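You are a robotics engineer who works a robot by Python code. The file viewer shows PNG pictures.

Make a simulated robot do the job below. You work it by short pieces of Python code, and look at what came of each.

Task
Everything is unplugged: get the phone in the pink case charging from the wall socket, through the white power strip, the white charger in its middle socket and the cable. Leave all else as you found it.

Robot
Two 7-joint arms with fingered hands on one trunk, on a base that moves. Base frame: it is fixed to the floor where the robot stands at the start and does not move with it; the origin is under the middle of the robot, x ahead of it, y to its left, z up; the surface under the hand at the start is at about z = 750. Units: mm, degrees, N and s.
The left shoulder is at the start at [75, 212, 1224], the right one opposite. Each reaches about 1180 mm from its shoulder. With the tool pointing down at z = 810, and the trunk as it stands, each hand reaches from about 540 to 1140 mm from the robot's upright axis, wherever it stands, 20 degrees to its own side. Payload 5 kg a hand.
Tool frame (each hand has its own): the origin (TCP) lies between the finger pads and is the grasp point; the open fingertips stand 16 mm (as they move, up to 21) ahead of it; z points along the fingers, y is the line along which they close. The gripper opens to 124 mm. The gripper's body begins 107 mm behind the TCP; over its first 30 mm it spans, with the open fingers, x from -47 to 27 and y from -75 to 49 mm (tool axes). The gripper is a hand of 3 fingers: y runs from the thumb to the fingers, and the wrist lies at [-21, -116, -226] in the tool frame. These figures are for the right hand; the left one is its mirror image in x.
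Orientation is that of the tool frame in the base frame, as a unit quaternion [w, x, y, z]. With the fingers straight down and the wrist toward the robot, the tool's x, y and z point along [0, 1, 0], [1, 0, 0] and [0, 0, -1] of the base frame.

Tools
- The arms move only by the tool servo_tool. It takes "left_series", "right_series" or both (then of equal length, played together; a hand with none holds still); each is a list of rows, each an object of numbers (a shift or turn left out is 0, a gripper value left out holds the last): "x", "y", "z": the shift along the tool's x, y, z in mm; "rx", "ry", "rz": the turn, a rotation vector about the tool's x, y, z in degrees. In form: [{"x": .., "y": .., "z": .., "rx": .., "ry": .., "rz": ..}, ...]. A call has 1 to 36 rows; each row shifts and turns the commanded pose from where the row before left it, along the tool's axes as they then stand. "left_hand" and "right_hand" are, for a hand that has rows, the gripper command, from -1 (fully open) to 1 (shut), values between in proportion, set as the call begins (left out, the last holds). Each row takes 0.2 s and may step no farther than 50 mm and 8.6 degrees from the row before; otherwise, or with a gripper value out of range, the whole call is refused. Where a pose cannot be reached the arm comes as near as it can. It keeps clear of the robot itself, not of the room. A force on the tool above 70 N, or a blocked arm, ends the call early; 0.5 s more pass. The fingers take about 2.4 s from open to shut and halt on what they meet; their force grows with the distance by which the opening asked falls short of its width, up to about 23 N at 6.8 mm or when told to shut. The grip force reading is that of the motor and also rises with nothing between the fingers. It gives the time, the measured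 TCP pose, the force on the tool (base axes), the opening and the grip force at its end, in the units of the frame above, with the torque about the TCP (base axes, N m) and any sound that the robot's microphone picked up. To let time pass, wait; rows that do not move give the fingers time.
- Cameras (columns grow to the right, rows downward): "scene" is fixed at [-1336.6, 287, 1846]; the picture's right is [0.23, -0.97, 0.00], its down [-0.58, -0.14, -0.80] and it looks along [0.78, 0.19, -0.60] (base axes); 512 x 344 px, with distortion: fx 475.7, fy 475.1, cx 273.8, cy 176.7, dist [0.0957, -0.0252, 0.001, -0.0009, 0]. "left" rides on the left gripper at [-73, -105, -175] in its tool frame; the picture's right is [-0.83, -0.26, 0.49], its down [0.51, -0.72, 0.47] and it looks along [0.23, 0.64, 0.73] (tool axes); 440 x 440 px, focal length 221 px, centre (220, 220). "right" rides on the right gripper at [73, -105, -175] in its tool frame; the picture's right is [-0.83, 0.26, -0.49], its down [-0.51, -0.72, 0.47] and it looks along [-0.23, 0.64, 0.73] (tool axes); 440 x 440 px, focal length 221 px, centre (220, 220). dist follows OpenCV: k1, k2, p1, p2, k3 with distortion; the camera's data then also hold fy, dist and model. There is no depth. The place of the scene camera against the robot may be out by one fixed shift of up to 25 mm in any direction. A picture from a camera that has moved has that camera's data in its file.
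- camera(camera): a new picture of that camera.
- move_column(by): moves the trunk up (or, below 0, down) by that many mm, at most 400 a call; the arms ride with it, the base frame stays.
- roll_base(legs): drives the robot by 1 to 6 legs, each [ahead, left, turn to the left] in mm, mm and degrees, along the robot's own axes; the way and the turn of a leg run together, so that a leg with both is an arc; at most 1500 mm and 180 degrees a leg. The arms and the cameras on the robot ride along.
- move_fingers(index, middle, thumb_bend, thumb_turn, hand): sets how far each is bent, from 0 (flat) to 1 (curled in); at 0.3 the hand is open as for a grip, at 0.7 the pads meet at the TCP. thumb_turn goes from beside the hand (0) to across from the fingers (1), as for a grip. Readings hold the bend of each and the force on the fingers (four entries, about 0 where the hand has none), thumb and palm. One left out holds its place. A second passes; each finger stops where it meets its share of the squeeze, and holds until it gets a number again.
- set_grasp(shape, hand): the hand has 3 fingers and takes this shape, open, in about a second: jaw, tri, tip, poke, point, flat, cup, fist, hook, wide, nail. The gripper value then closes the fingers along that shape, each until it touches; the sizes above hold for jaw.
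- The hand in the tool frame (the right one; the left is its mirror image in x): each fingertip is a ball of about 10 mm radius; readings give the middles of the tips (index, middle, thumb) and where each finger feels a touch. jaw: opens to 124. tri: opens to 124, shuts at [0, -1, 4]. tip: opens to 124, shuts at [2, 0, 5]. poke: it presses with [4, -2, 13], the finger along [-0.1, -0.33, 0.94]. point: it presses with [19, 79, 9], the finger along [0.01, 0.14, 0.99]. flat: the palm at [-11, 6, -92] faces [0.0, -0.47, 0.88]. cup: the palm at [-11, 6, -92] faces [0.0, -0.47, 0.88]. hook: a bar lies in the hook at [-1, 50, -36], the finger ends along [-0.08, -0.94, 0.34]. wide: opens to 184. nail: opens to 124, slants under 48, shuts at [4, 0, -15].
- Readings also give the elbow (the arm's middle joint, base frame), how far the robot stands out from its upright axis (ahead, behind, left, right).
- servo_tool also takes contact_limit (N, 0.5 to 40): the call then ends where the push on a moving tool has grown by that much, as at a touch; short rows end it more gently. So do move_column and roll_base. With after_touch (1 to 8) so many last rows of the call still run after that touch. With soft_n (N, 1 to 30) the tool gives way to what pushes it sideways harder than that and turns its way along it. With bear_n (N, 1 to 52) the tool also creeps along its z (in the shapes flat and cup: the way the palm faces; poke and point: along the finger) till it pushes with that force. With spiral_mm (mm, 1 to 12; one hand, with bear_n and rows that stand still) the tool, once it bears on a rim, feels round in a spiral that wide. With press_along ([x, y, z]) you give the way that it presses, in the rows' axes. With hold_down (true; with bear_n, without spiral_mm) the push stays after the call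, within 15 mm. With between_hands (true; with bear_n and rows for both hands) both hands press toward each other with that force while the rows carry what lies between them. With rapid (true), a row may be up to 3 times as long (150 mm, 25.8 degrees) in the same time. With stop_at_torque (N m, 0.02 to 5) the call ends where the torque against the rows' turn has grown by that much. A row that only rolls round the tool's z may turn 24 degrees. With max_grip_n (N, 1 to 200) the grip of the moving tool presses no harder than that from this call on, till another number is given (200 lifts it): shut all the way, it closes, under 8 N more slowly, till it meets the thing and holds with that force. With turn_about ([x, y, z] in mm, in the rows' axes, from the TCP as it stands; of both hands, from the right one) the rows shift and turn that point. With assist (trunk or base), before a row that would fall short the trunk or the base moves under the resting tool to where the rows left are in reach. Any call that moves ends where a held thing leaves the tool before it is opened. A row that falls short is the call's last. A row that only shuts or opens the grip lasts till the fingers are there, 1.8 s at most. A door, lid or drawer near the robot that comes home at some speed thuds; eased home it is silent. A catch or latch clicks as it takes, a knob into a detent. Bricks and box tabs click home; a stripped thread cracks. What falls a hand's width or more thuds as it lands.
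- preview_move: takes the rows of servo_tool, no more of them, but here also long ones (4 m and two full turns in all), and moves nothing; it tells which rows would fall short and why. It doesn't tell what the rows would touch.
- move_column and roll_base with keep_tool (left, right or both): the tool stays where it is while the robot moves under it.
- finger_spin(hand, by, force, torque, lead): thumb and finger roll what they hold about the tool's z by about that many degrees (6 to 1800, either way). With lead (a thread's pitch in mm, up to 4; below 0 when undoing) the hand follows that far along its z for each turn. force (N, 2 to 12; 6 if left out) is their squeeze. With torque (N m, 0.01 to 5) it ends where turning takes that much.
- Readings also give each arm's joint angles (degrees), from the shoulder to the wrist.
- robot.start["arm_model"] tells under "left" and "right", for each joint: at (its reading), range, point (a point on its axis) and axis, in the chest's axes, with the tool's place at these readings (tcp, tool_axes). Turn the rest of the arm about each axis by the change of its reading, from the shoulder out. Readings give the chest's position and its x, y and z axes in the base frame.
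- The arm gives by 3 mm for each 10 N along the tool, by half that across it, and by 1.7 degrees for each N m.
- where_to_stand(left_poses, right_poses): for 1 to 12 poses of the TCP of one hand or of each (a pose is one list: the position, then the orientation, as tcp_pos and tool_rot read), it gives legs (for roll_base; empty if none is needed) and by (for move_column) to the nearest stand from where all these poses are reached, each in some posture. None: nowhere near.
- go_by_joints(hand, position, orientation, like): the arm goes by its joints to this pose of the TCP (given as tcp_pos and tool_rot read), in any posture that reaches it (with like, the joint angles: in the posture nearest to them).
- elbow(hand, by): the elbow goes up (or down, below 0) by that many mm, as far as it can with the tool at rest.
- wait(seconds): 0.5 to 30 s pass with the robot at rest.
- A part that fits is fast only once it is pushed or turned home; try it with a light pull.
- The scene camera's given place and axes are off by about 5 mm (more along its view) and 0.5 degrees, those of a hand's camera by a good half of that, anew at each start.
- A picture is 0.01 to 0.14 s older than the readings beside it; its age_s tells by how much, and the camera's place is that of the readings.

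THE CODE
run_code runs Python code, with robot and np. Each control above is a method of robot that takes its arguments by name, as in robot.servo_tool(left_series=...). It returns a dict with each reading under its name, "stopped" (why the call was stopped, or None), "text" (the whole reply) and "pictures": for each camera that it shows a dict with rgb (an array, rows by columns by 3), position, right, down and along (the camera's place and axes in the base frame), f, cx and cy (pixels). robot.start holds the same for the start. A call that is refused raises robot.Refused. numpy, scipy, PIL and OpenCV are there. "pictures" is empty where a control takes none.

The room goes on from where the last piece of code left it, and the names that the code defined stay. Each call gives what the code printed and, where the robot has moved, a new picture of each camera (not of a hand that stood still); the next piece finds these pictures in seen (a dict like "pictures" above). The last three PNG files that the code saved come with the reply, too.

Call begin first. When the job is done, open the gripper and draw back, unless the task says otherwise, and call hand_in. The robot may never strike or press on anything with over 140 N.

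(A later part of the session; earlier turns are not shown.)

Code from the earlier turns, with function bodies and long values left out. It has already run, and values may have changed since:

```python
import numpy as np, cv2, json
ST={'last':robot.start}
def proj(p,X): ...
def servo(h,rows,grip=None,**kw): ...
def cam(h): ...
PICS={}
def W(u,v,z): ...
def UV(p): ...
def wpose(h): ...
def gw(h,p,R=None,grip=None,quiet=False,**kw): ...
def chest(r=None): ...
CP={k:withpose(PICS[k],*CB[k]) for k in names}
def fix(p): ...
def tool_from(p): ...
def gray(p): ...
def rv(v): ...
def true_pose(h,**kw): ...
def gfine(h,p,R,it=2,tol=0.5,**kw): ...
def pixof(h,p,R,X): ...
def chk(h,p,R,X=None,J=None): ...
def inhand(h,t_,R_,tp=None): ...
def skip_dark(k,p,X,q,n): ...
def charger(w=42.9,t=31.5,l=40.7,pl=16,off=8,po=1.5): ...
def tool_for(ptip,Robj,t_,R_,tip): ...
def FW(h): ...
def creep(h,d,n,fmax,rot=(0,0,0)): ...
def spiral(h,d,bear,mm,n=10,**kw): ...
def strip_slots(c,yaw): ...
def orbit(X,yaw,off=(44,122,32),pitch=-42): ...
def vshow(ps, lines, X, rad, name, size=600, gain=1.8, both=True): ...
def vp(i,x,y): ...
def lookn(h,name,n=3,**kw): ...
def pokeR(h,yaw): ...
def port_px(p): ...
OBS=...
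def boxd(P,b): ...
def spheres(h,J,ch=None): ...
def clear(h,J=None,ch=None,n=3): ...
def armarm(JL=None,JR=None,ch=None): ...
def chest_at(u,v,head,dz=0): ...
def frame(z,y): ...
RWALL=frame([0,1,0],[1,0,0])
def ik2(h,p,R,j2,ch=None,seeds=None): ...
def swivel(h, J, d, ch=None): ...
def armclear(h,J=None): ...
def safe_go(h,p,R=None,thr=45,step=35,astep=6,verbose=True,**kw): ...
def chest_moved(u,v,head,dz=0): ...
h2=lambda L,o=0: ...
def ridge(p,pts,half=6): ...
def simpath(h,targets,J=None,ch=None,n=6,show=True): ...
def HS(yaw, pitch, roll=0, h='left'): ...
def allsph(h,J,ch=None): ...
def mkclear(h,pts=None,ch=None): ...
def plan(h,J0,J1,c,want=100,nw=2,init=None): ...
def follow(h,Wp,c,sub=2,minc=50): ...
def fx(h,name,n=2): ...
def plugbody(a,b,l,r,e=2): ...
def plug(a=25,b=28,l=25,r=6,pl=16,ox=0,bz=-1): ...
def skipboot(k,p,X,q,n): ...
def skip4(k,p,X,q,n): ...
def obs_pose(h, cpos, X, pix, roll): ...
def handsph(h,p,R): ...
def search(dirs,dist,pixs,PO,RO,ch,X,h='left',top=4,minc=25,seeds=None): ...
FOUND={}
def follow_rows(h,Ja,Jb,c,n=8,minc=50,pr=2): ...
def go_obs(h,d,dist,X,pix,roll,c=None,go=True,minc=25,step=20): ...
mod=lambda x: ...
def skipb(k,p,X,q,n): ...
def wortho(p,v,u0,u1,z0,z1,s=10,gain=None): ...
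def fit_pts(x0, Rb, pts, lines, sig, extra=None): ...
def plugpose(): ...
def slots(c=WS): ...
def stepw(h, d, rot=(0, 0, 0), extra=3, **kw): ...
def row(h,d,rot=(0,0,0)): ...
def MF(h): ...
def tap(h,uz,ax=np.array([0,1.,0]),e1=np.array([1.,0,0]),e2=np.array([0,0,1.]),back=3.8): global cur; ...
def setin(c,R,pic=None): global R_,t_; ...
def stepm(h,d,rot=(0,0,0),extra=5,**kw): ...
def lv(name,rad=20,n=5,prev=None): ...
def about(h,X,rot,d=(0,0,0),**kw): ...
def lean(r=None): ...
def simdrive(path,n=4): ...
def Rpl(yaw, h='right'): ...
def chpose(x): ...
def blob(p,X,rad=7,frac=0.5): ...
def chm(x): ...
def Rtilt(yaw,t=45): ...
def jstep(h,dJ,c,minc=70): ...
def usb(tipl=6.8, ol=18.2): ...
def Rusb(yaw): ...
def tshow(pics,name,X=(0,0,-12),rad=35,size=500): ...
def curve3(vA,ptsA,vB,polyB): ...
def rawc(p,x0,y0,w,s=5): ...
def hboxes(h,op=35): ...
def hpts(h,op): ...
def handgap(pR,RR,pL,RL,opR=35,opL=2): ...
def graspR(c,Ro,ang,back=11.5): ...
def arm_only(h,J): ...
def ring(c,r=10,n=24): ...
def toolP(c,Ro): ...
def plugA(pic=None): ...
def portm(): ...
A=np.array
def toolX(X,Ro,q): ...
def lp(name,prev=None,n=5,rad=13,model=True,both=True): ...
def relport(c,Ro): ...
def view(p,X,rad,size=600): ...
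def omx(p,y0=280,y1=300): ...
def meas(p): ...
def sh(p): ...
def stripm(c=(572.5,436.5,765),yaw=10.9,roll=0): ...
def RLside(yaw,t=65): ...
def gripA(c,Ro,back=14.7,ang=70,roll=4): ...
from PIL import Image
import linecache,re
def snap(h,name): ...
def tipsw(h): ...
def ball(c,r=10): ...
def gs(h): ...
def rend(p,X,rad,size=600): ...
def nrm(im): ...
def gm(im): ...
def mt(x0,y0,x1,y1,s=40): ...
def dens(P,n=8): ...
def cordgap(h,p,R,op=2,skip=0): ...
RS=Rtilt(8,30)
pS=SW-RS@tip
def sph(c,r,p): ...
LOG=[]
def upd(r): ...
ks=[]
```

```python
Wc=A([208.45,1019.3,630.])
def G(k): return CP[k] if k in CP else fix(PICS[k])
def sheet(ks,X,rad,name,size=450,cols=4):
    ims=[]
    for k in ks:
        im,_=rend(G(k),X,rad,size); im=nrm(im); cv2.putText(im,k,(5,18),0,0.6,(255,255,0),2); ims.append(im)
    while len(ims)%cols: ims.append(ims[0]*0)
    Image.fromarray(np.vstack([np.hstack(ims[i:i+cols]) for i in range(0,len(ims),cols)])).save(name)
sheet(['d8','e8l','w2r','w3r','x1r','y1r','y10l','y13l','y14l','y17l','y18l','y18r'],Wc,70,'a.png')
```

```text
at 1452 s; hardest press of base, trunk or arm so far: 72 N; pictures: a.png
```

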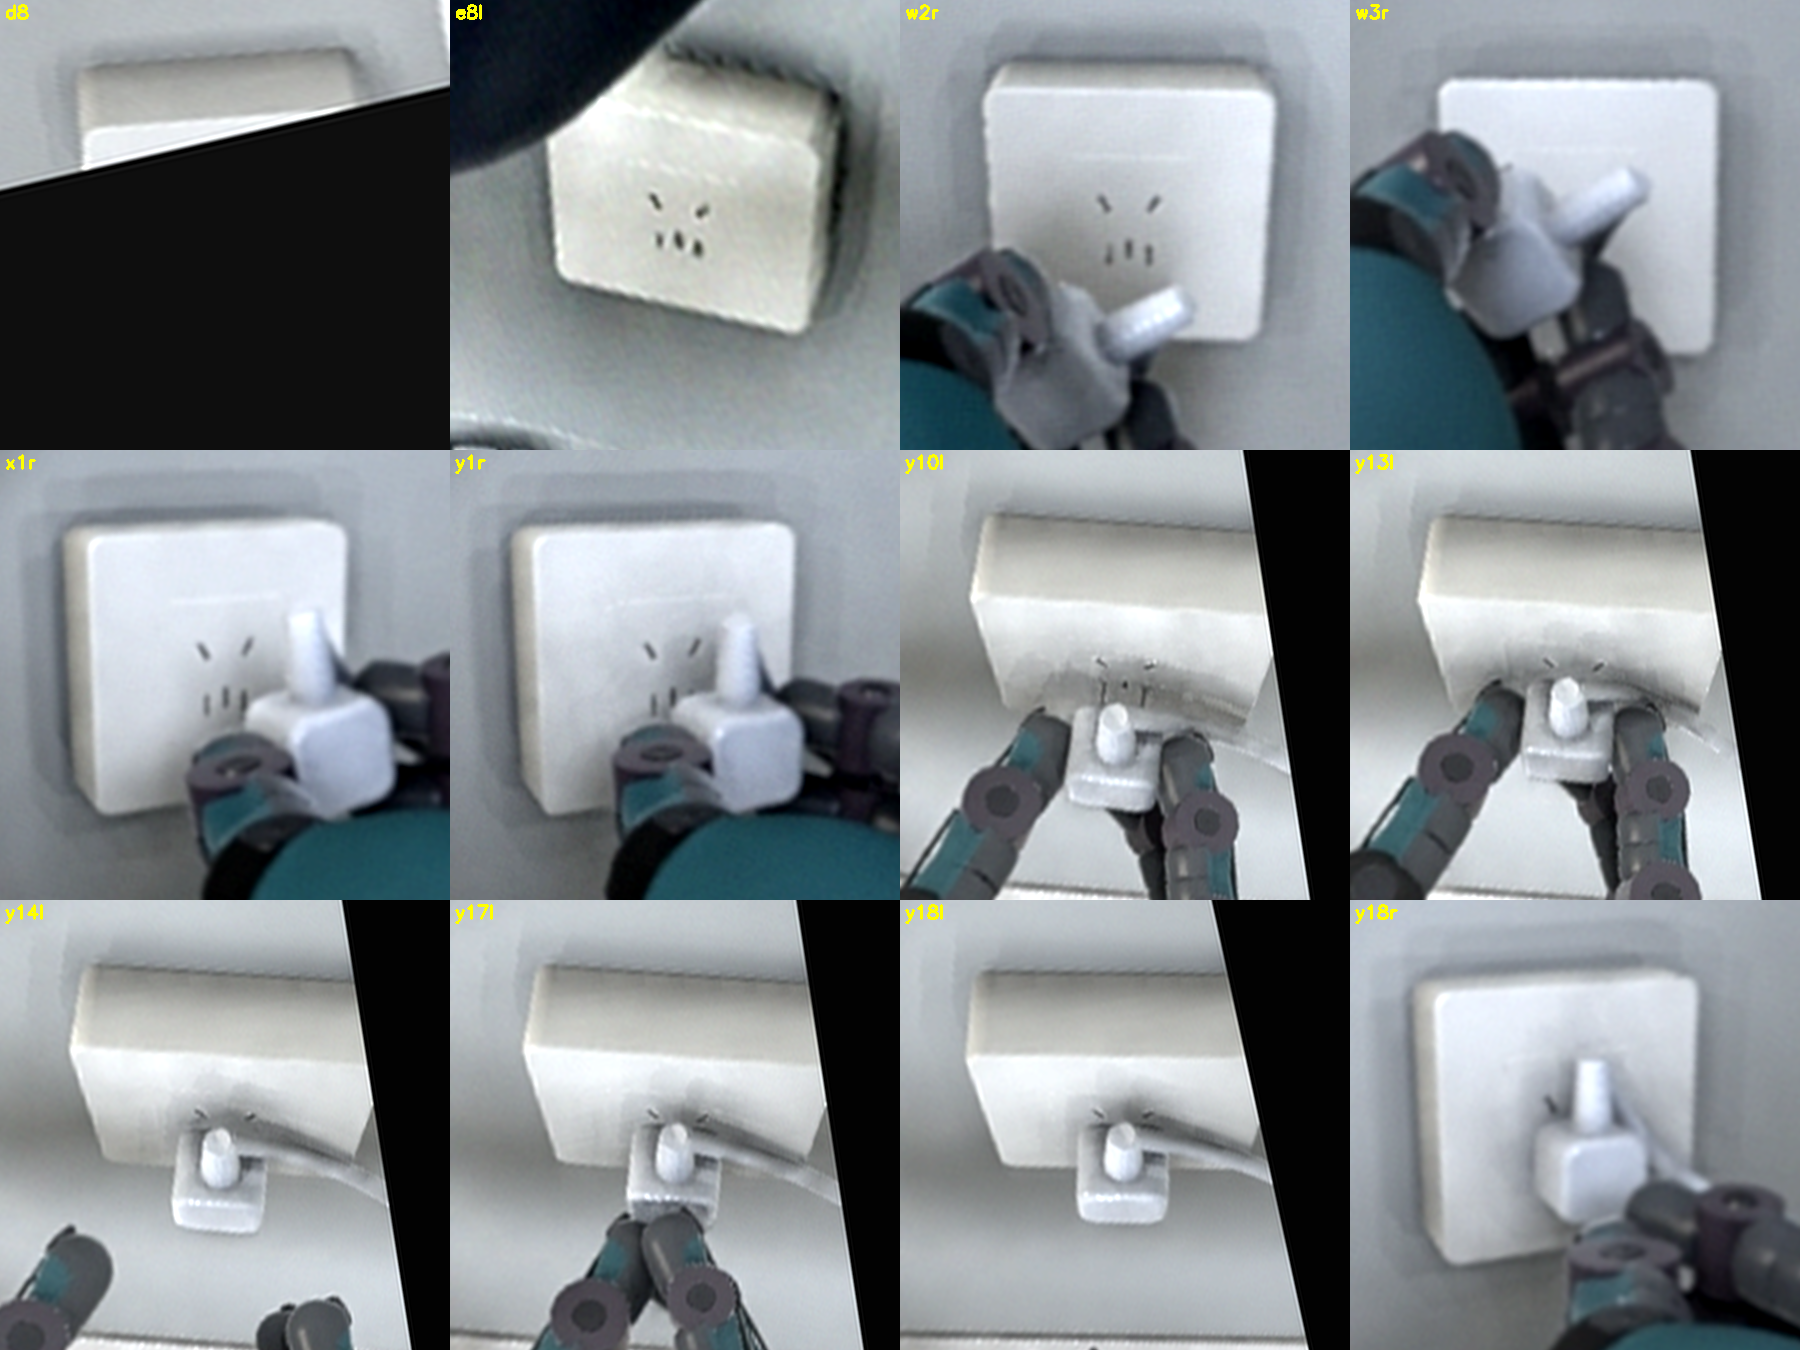

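```python
Wp=A([208.45,1008,618.])
sheet(['y10l','y13l','y14l','y17l','y18l','y18r'],Wp,32,'a.png',size=600,cols=3)
a=np.mean([cam('scene')['rgb'].astype(np.float32) for i in range(6)],0)
im=a[190:250,130:230]; im=cv2.resize(im,None,fx=14,fy=14,interpolation=cv2.INTER_LANCZOS4); Image.fromarray(nrm(im)).save('b.png')
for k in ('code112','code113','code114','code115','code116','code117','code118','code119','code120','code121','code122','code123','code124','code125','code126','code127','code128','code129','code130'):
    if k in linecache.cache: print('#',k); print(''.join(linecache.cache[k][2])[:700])
```

```text
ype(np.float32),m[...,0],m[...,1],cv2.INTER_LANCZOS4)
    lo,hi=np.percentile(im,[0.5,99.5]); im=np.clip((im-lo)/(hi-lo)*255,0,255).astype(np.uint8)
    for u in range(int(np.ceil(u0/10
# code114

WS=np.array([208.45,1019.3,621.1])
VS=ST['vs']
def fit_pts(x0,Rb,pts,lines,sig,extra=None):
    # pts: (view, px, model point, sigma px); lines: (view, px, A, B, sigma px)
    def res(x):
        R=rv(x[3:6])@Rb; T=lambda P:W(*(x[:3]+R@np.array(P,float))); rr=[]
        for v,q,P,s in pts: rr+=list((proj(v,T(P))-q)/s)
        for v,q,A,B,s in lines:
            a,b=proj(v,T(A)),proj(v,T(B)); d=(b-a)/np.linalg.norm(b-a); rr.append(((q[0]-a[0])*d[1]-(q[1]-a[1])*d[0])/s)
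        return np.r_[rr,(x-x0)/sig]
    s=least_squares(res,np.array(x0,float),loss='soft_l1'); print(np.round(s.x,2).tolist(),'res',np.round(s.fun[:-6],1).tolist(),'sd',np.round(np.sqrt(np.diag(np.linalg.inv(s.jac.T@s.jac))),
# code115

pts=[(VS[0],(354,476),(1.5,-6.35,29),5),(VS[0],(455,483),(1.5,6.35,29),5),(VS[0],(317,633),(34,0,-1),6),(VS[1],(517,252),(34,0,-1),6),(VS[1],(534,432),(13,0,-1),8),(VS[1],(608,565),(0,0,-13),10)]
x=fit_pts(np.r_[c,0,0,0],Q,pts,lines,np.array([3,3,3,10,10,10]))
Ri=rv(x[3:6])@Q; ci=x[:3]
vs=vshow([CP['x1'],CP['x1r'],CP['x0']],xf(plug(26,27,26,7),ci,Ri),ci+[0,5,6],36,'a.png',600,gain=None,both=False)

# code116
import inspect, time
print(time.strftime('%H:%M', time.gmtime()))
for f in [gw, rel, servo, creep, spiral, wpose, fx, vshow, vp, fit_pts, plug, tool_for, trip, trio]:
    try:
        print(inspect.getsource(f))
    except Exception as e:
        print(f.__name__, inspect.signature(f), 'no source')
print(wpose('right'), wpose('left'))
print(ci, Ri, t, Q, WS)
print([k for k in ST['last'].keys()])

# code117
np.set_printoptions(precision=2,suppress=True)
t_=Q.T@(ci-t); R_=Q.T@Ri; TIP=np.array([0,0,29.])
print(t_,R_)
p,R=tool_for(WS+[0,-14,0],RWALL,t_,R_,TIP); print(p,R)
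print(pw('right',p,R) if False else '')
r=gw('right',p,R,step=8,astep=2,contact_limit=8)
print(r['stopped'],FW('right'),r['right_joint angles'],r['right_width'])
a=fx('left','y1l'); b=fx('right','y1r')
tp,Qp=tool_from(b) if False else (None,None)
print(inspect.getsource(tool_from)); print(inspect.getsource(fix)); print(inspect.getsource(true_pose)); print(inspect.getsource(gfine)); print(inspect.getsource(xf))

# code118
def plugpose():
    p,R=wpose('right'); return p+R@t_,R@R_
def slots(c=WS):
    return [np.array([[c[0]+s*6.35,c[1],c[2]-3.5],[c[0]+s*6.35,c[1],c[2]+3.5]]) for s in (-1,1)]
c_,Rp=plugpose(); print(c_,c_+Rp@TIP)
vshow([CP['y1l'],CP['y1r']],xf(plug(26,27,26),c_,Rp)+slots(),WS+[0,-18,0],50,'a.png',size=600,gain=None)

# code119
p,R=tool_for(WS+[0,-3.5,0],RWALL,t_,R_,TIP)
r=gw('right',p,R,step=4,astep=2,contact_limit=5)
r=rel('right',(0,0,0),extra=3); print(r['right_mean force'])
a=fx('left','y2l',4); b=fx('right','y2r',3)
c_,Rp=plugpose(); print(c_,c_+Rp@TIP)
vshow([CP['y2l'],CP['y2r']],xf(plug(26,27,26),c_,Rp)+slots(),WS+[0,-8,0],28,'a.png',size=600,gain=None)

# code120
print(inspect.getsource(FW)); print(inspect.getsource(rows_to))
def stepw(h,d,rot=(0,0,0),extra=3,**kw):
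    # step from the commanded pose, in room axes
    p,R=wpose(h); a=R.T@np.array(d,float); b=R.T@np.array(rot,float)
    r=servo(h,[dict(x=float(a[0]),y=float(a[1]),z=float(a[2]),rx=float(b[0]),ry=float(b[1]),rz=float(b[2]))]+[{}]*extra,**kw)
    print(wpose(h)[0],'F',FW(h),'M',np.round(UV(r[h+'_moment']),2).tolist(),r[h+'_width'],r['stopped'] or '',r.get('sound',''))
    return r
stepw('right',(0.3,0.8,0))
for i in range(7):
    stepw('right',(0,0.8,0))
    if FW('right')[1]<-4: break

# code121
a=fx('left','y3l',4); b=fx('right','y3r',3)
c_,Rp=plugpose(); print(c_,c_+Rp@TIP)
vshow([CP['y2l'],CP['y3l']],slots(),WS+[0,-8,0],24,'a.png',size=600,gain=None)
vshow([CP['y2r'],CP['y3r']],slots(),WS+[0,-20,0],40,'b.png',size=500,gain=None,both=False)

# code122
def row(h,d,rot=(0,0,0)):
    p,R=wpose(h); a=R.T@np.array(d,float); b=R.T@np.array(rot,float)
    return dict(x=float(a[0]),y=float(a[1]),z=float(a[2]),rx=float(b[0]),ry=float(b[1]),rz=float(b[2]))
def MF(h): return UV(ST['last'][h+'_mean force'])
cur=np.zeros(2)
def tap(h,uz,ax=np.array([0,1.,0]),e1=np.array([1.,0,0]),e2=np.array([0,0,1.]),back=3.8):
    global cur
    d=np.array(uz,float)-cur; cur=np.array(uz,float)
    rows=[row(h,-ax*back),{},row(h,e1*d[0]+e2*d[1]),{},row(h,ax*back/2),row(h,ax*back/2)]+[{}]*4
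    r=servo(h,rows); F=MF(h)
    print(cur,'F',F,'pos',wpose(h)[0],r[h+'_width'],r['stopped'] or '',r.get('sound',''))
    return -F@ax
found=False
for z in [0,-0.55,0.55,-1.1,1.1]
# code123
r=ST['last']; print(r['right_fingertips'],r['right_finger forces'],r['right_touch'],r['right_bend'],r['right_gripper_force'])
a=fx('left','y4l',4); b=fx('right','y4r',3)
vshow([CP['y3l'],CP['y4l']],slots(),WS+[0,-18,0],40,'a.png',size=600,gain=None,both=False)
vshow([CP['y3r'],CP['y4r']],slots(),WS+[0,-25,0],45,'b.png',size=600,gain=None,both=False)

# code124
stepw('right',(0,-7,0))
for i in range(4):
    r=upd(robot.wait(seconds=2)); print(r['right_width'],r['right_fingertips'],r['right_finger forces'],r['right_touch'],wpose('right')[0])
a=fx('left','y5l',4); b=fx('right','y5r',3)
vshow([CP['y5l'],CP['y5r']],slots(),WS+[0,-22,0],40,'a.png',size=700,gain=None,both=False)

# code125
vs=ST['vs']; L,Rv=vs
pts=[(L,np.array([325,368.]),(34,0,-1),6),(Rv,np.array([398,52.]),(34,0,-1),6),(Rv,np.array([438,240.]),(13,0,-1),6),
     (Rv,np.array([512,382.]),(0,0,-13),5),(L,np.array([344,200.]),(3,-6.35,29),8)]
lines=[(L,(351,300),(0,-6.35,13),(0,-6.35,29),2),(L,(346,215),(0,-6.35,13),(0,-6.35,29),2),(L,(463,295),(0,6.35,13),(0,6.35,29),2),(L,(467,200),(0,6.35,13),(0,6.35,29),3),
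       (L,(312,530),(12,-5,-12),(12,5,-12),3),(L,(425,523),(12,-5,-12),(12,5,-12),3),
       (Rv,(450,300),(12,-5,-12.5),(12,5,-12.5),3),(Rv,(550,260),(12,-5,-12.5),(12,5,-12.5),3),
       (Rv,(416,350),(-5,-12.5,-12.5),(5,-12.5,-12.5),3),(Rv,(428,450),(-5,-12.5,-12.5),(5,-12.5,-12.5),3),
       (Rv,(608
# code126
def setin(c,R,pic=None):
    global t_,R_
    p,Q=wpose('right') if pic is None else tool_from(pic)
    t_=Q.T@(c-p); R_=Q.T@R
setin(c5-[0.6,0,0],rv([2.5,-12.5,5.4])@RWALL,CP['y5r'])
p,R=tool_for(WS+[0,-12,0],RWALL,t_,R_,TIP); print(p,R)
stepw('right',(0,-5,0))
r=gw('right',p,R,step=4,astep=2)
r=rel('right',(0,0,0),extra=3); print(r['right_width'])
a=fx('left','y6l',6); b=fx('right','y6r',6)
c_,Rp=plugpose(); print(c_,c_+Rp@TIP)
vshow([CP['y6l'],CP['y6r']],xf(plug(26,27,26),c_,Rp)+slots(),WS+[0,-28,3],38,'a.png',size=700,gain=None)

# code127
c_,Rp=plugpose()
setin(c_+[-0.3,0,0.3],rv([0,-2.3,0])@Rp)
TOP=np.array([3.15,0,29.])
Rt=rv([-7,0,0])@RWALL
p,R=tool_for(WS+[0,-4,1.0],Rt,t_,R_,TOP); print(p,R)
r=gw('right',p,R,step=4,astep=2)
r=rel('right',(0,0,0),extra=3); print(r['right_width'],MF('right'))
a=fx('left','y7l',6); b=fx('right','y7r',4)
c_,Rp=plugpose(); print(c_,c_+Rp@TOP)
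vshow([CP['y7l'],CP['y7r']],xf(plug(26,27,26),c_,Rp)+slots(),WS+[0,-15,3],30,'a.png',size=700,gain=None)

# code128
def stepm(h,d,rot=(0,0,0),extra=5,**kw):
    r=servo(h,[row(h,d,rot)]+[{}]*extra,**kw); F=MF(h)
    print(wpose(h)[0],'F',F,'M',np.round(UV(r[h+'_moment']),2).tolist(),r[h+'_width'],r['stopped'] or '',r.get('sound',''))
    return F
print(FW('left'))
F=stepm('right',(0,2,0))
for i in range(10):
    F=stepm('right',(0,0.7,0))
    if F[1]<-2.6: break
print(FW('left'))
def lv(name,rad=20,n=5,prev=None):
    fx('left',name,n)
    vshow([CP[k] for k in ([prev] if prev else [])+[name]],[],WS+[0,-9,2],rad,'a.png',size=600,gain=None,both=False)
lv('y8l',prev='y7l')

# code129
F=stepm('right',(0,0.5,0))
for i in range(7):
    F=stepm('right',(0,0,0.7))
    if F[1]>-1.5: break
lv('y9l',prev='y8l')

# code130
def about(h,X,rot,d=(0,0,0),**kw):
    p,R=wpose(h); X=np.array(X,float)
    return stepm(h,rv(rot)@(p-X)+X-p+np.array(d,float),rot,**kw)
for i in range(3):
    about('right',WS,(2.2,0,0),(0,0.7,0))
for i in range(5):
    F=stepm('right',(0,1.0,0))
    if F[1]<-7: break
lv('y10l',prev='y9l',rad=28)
at 1452 s; hardest press of base, trunk or arm so far: 72 N; pictures: a.png, b.png
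```

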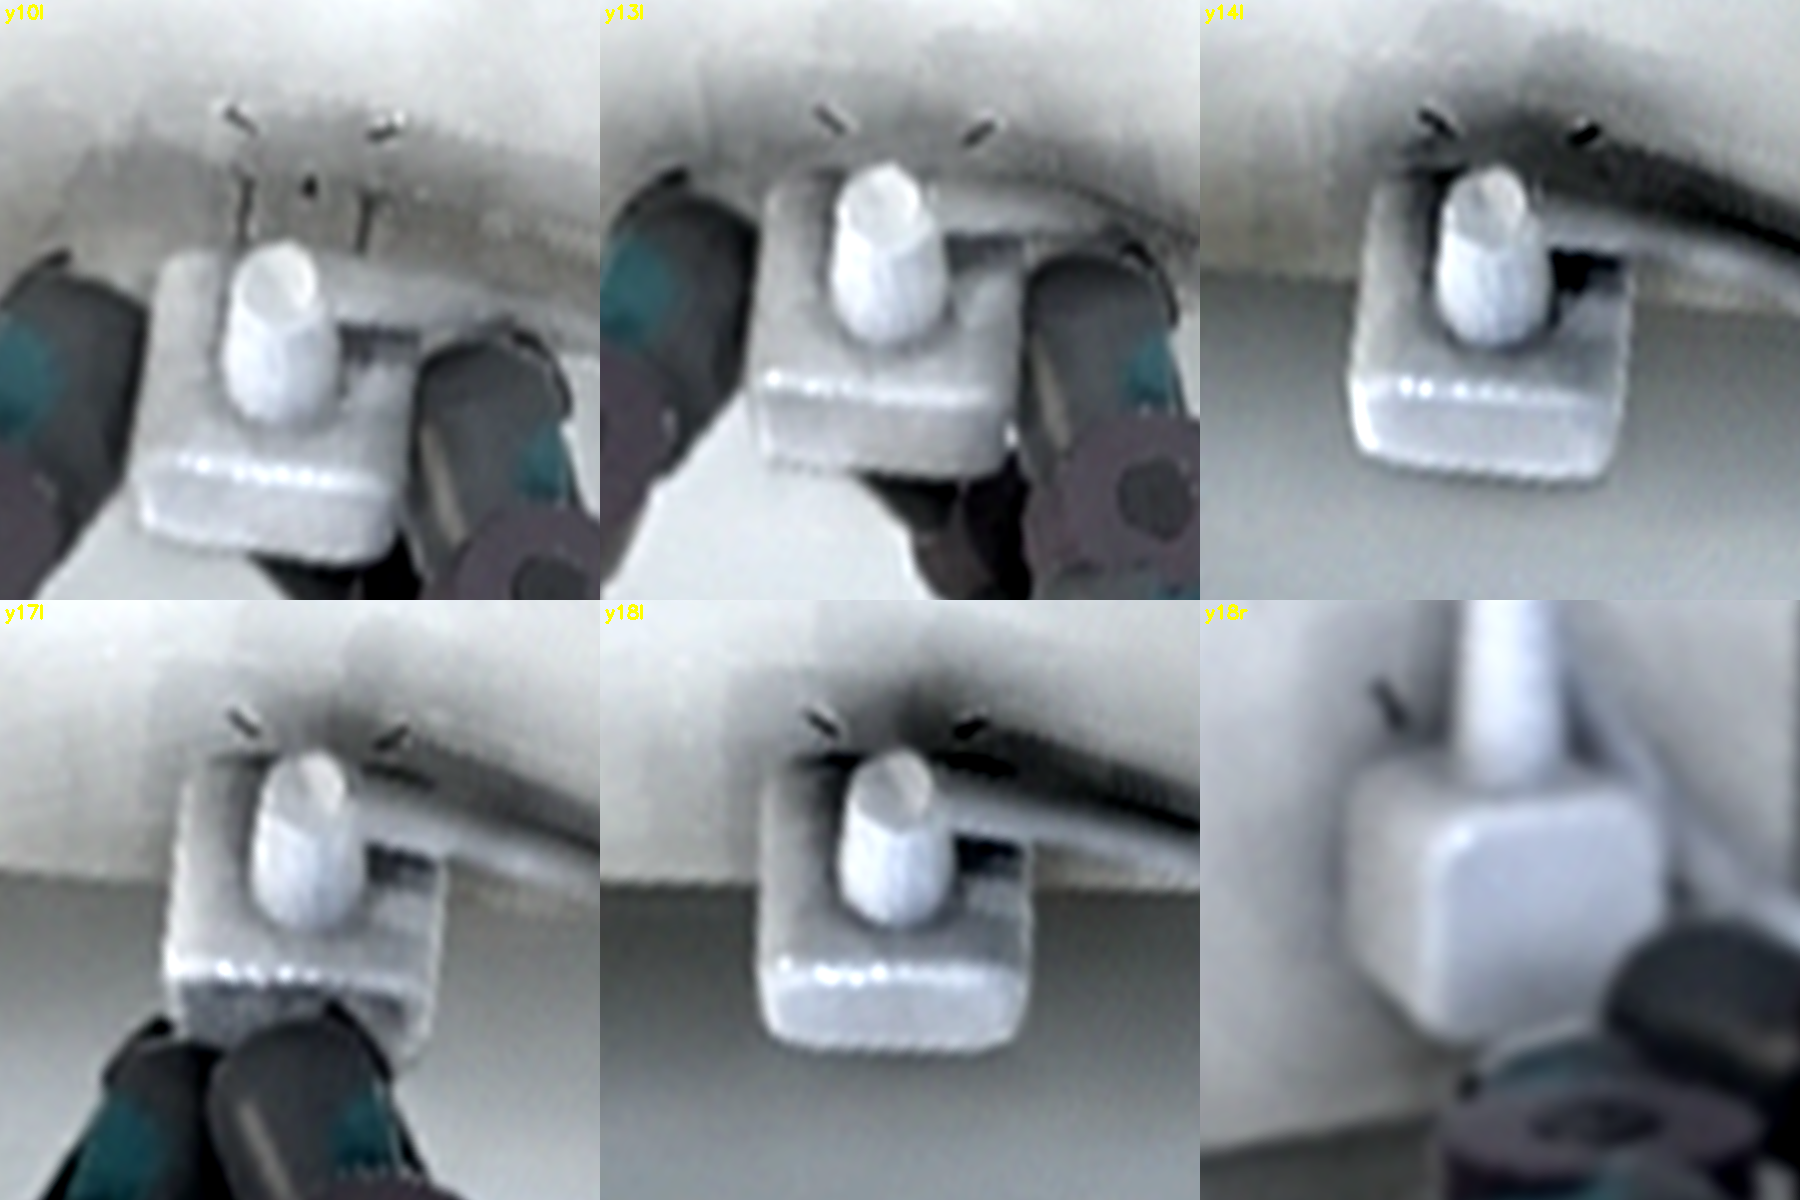

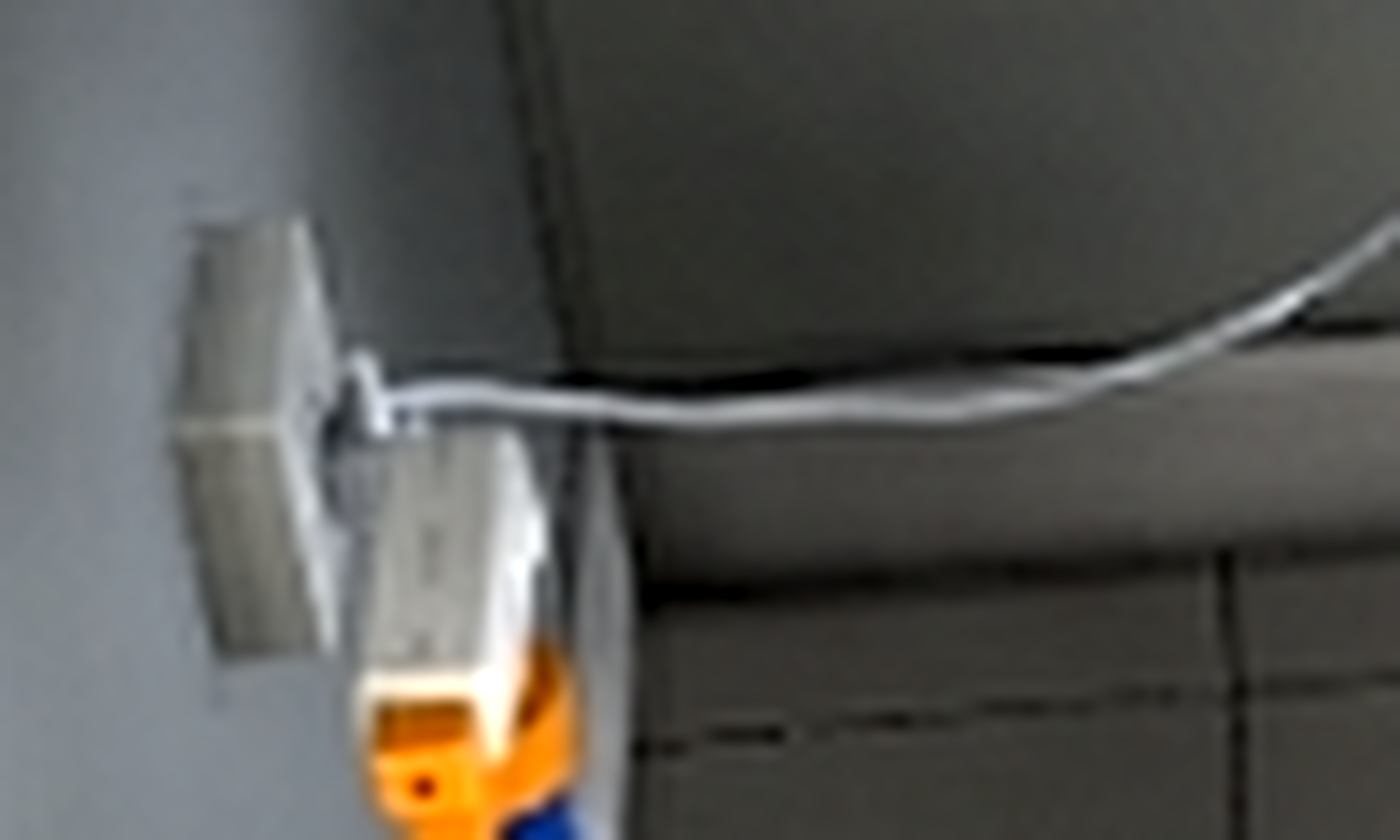

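```python
print([k for k,p in PICS.items() if 'hand' not in p])
def big(k,g=1.8,s=880): 
    im=PICS[k]['rgb']; return cv2.resize(np.clip(im*g,0,255).astype(np.uint8),(s,s),interpolation=cv2.INTER_CUBIC)
Image.fromarray(np.vstack([np.hstack([big(k,s=600) for k in ('d8','e8l','w2r')]),np.hstack([big(k,s=600) for k in ('x1r','e9','y18r')])])).save('a.png')
im=robot.start['pictures']['scene']['rgb']; Image.fromarray(cv2.resize(np.clip(im*1.6,0,255).astype(np.uint8),None,fx=3,fy=3,interpolation=cv2.INTER_CUBIC)).save('b.png')
```

```text
['l1', 'l2', 'l3', 'r1', 'r2', 'r3', 's3', 's4']
at 1452 s; hardest press of base, trunk or arm so far: 72 N; pictures: a.png, b.png
```

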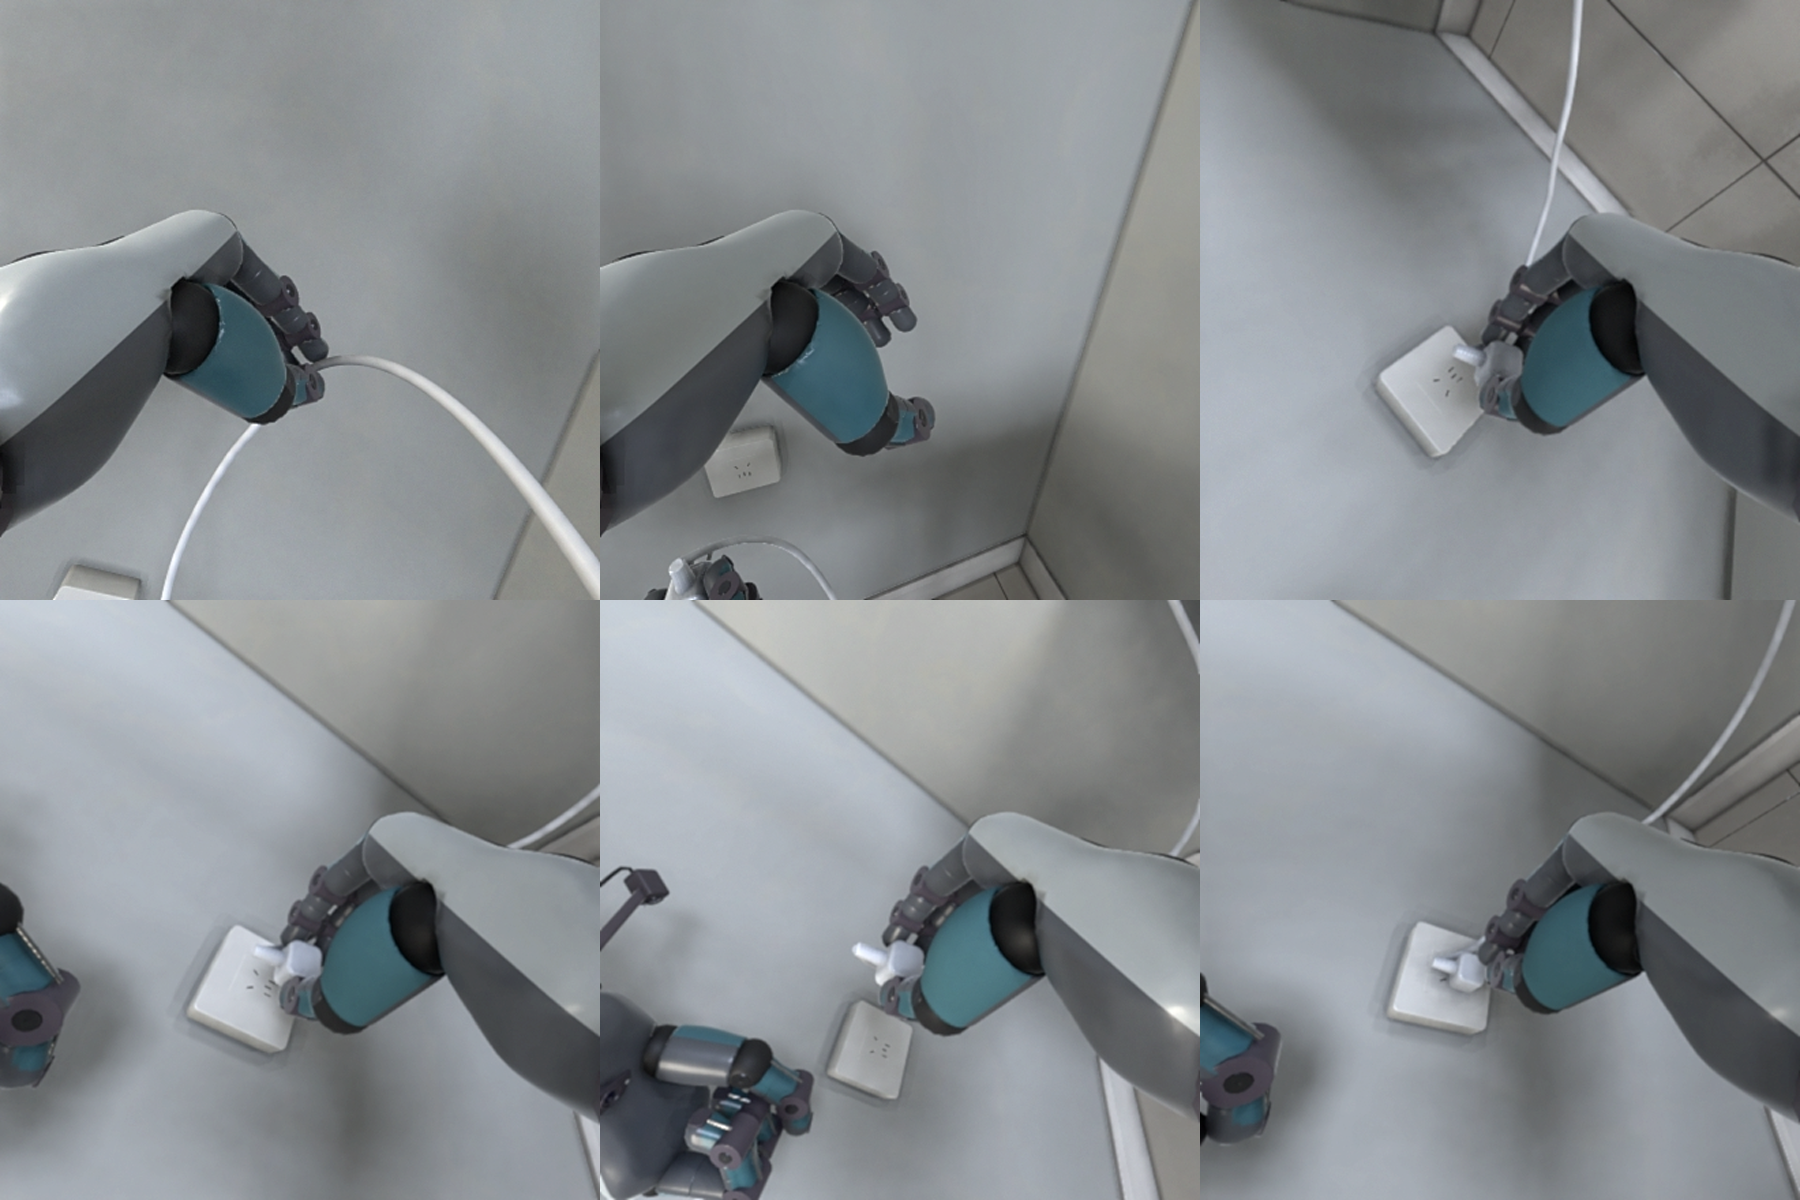

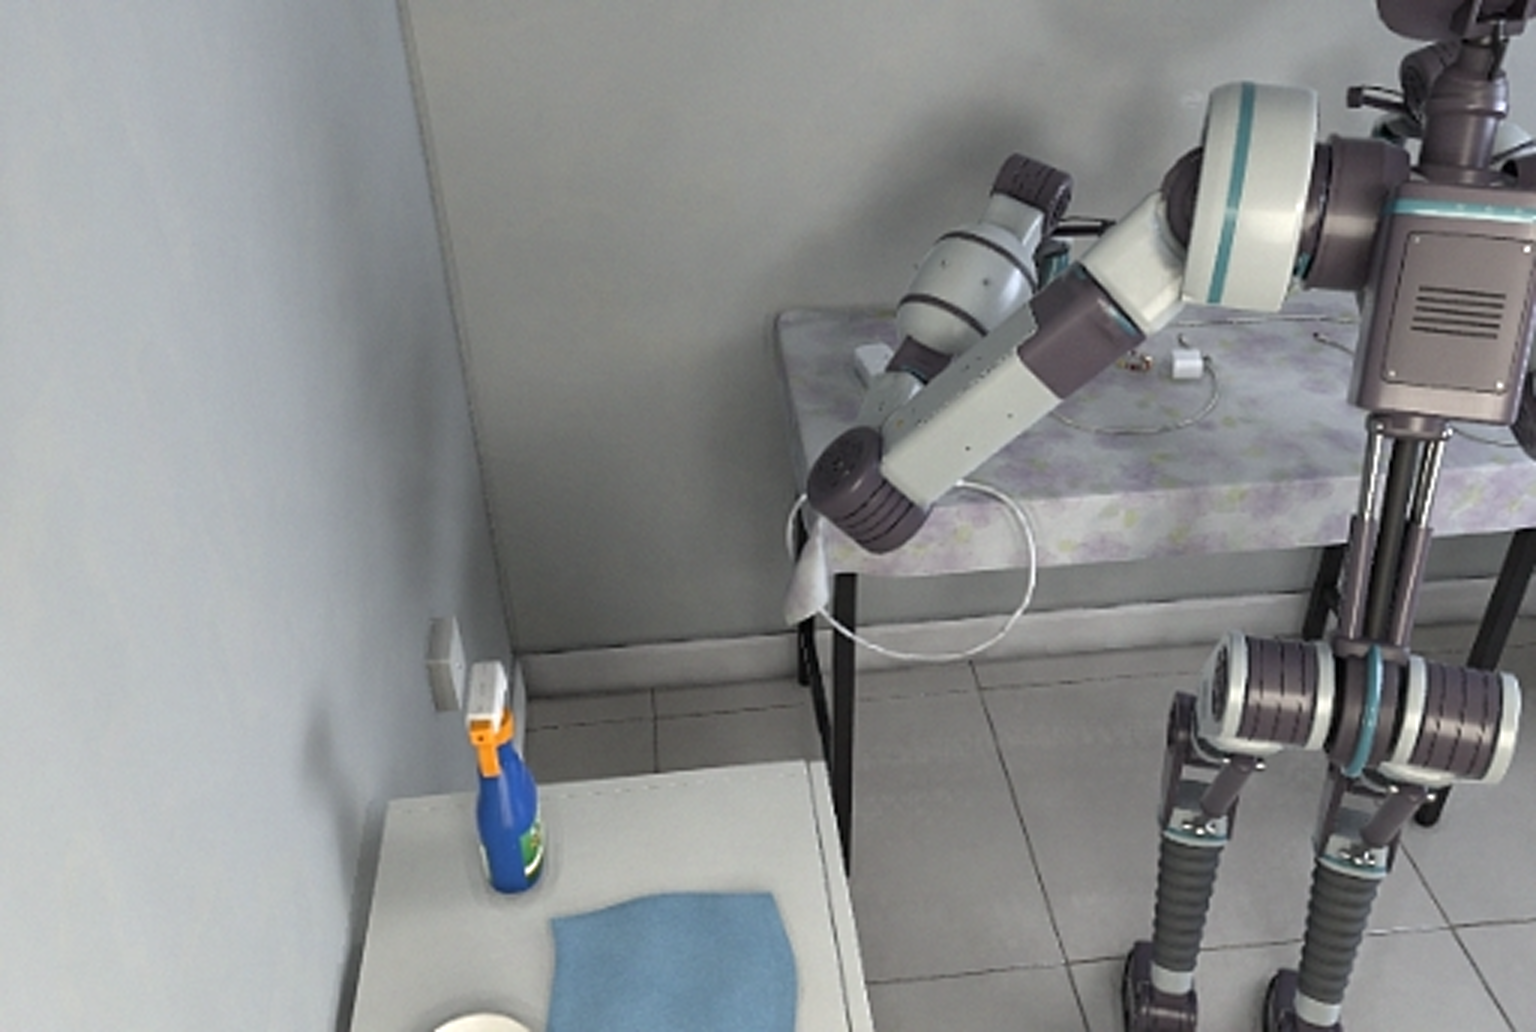

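```python
safe_go('right',[540,250,930],Rtilt(8,25))
print(FW('left'))
r=servo('left',[{}]*6,grip=0.25); gs('left')
p,R=wpose('left'); print(p)
gw('left',p-R[:,2]*50,R,step=10,contact_limit=4)
lookn('left','s3l',3,verbose=False); lookn('right','s3r',3,verbose=False)
vshow([CP['s3l'],CP['s3r']],stripm((572,424,765),8),(540,420,790),130,'a.png',size=800,gain=1.6,both=False)
```

```text
right uvz [542.17 251.49 928.1 ] F [ 0.   -0.85  0.9 ] M [-0.01, -0.01, -0.02] w 0.3 g 0.0 stop: None
    err [ 2.17  1.49 -1.9 ] [-0.03  0.21  0.16] J [64.4, 16.6, -57.4, 106.0, 27.4, -74.1, 66.8] elbow [ 263.48 -257.17  977.3 ]
    clear [(158, 'table', 'elbow'), (229, 'charger', 'hand'), (256, 'bwall', 'hand')] worst arm 138 arm-arm (285, 'cam', 'hand')
[0.4  0.49 0.3 ]
left w 46.5 g 0.1 [0.0, 0.0, 0.0, 0.1, 0.0, 0.1] tips [[-9.0, 32.4, 4.8], [15.6, 32.9, 5.1], [0.4, -34.7, 4.8]] touch None F [-0.08  0.06 -0.87]
[585.39 423.94 807.4 ]
left uvz [575.4  469.37 829.6 ] F [ 0.95 -0.03 -0.5 ] M [0.06, -0.0, -0.02] w 46.5 g 0.0 stop: None
    err [-2.24  0.88  0.87] [ 0.02 -0.03  0.14] J [28.0, 51.8, -15.1, 80.9, 123.8, -38.2, -7.4] elbow [  -5.73  645.59 1006.2 ]
at 1458 s; hardest press of base, trunk or arm so far: 72 N; pictures: scene, right, left, a.png
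```

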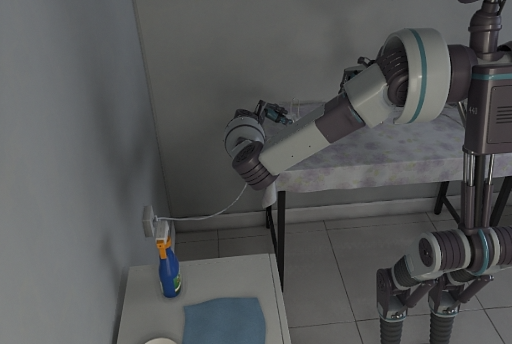

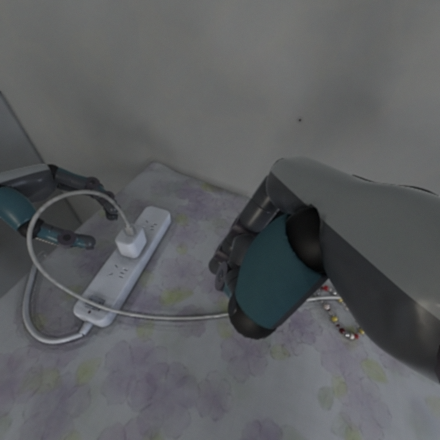

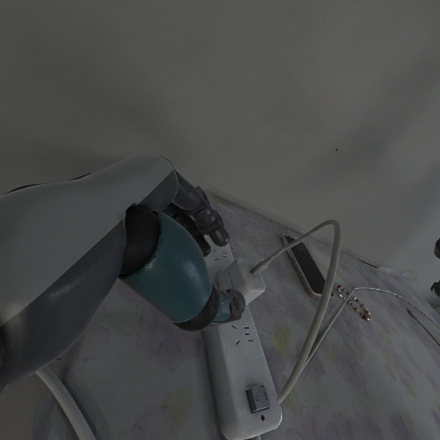

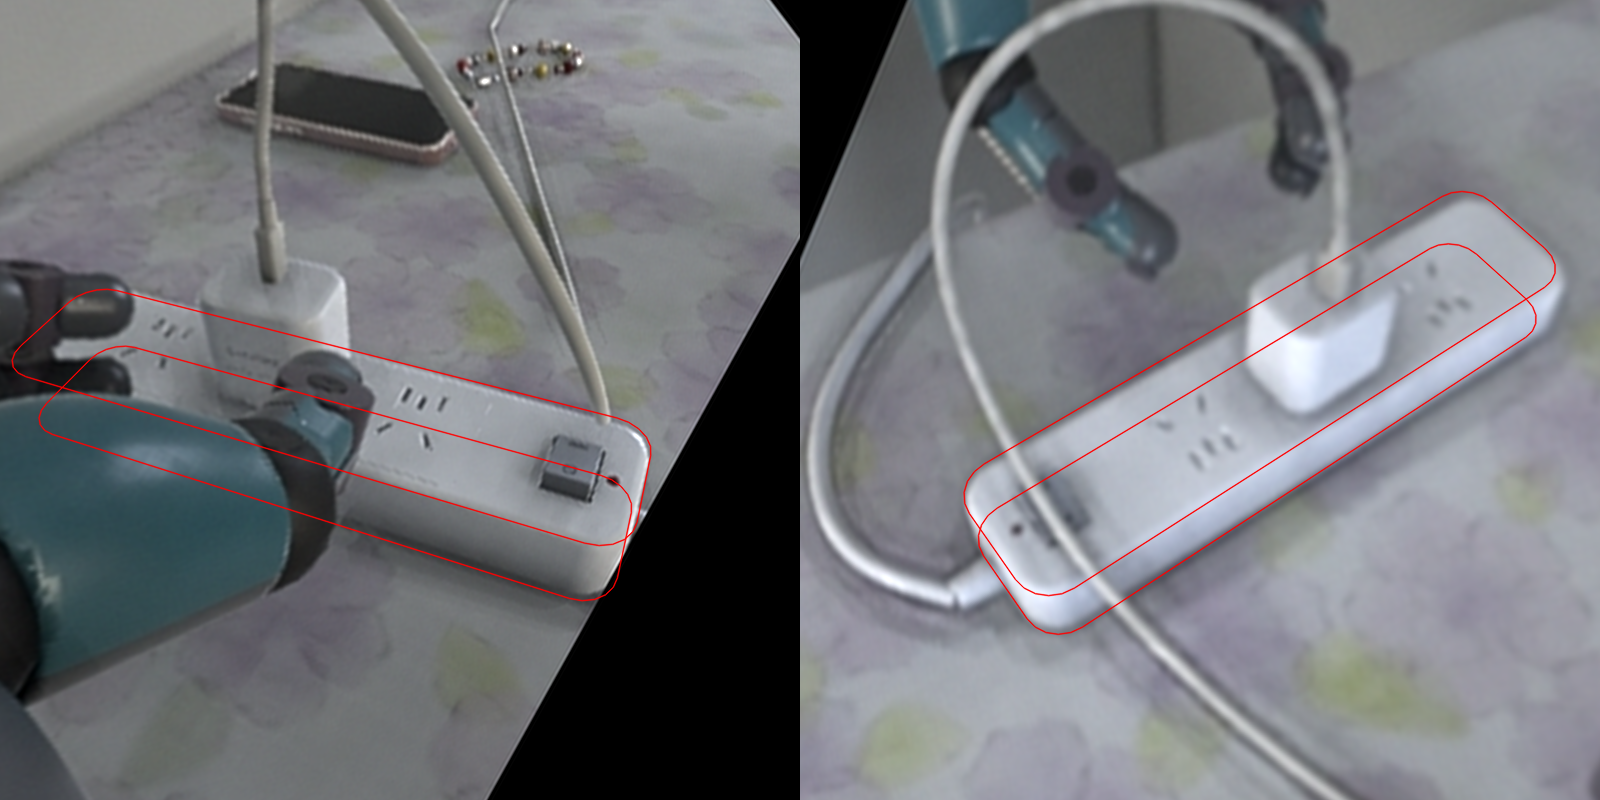

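```python
print(tool_from(G('x1')), tool_from(G('y18l')), RWALL)
```

```text
(array([ 99.54, 921.98, 711.17]), array([[-0.65, -0.76,  0.04],
       [-0.76,  0.65,  0.01],
       [-0.04, -0.02, -1.  ]])) (array([ 93.46, 923.92, 710.76]), array([[-0.65, -0.76,  0.05],
       [-0.76,  0.65,  0.01],
       [-0.04, -0.03, -1.  ]])) [[0. 1. 0.]
 [0. 0. 1.]
 [1. 0. 0.]]
at 1458 s; hardest press of base, trunk or arm so far: 72 N; pictures: none, as the robot has not moved
```

```python
OBS['mains']=([190,540,590],[480,1030,770])
ch=chest(); PO,RO=allsph('right',ST['last']['right_joint angles'],ch)
import time; t0=time.time()
X=A([208.,1006,625])
search({'top':(0,-0.28,1),'topr':(0.5,-0.3,1)},260,[(330,300),(300,370),(370,220)],PO,RO,ch,X,h='left',top=5,minc=35,seeds=[[30,50,-15,60,100,-40,0],[40,50,-20,60,30,-40,40]])
print(time.time()-t0)
```

```text
top 3
   53 93 (370, 220) 180 [ 99. 920. 690.] z [0.09, -0.2, -0.98] y [-0.71, 0.68, -0.2] [ 41.  16.  79.  83. -40. -89.  49.] [ 83. 437. 883.]
   39 72 (330, 300) 120 [116. 961. 682.] z [0.18, 0.16, -0.97] y [-0.84, 0.54, -0.07] [ 45.  11.  83.  83. -47. -71.  69.] [113. 404. 884.]
   39 58 (330, 300) 120 [116. 961. 682.] z [0.18, 0.16, -0.97] y [-0.84, 0.54, -0.07] [  1.  35.  39.  83.   4. -91. 116.] [-182.  566.  939.]
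   53 58 (370, 220) 180 [ 99. 920. 690.] z [0.09, -0.2, -0.98] y [-0.71, 0.68, -0.2] [  2.  35.  45.  83.  13. -99.  91.] [-175.  568.  939.]
   41 57 (370, 220) 165 [120. 895. 683.] z [0.2, -0.17, -0.96] y [-0.84, 0.48, -0.26] [   2.   35.   43.   84.   18. -103.  108.] [-173.  567.  938.]
topr 0
1.251701831817627
at 1458 s; hardest press of base, trunk or arm so far: 72 N; pictures: none, as the robot has not moved
```

```python
for dist in (300,360):
    search({'top':(0,-0.35,1),'topr':(0.3,-0.45,1),'topl':(-0.2,-0.4,1)},dist,[(330,300),(300,370),(370,220),(220,380),(330,130),(380,300)],PO,RO,ch,X,h='left',top=0,minc=35,seeds=[[30,50,-15,60,100,-40,0],[40,50,-20,60,30,-40,40]])
    J0=A(ST['last']['left_joint angles'])
    for nm in ('top','topr','topl'):
        L=sorted([o for o in FOUND[nm] if o[0]>40],key=lambda o:np.abs(o[7]-J0).max())
        for o in L[:3]: print(dist,nm,int(o[1]),int(o[2]),o[3],o[4],o[5].round(),'z',o[6][:,2].round(2).tolist(),'y',o[6][:,1].round(2).tolist(),o[7].round())
        FOUND[nm+str(dist)]=L
```

```text
top 11
topr 0
topl 18
300 top 42 72 (330, 130) 210 [ 76. 913. 738.] z [-0.23, -0.45, -0.86] y [-0.23, 0.89, -0.4] [ 55.  98. -90.  82.  90. -52.  83.]
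300 top 48 91 (330, 130) 195 [ 93. 882. 728.] z [-0.04, -0.49, -0.87] y [-0.4, 0.81, -0.43] [ 53.  98. -90.  85.  95. -49.  96.]
300 top 45 65 (370, 220) 165 [114. 884. 716.] z [0.17, -0.12, -0.98] y [-0.81, 0.55, -0.21] [  -2.   35.   43.   91.   17. -104.  109.]
300 topl 67 97 (330, 130) 180 [ 68. 889. 701.] z [0.06, -0.45, -0.89] y [-0.26, 0.86, -0.45] [ 43. 100. -90.  87.  95. -28.  94.]
300 topl 43 96 (370, 220) 165 [ 65. 935. 706.] z [0.13, -0.11, -0.99] y [-0.45, 0.88, -0.15] [-14.  35.  47.  92.  20. -82.  85.]
300 topl 45 95 (330, 130) 150 [123. 841. 693.] z [0.44, -0.41, -0.8] y [-0.52, 0.62, -0.59] [-14.  35.  47.  91.  47. -85.  97.]
top 20
topr 10
topl 34
360 top 62 92 (330, 130) 210 [ 76. 893. 795.] z [-0.23, -0.45, -0.86] y [-0.23, 0.89, -0.4] [ 60. 104. -90.  90.  87. -57.  85.]
360 top 68 111 (330, 130) 195 [ 93. 862. 784.] z [-0.04, -0.49, -0.87] y [-0.4, 0.81, -0.43] [ 59. 104. -90.  93.  92. -54.  99.]
360 top 43 70 (220, 380) 345 [121. 968. 785.] z [0.05, 0.75, -0.66] y [-0.99, -0.03, -0.11] [ 45.   6.  75.  89. 113.  70. -53.]
360 topr 56 113 (330, 130) 240 [125. 896. 825.] z [-0.56, -0.36, -0.75] y [-0.23, 0.93, -0.28] [ 73.  94. -90.  83.  74. -87.  81.]
360 topr 56 113 (330, 130) 240 [125. 896. 825.] z [-0.56, -0.36, -0.75] y [-0.23, 0.93, -0.28] [ 73.  94. -90.  83.  74. -86.  81.]
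360 topr 42 131 (330, 130) 225 [134. 864. 808.] z [-0.38, -0.41, -0.82] y [-0.41, 0.88, -0.25] [ 71.  95. -90.  87.  79. -84.  97.]
360 topl 40 60 (380, 300) 285 [283. 986. 834.] z [0.1, 0.54, -0.84] y [0.93, -0.36, -0.12] [ 17.  35.  57.  83.  47. -74. -86.]
360 topl 44 71 (380, 300) 300 [294. 957. 824.] z [0.15, 0.55, -0.82] y [0.8, -0.56, -0.22] [ 17.  35.  55.  84.  48. -81. -98.]
360 topl 41 64 (370, 220) 330 [281. 992. 838.] z [0.08, 0.76, -0.65] y [0.76, -0.46, -0.45] [  14.   35.   52.   88.   37.  -73. -100.]
at 1458 s; hardest press of base, trunk or arm so far: 72 N; pictures: none, as the robot has not moved
```

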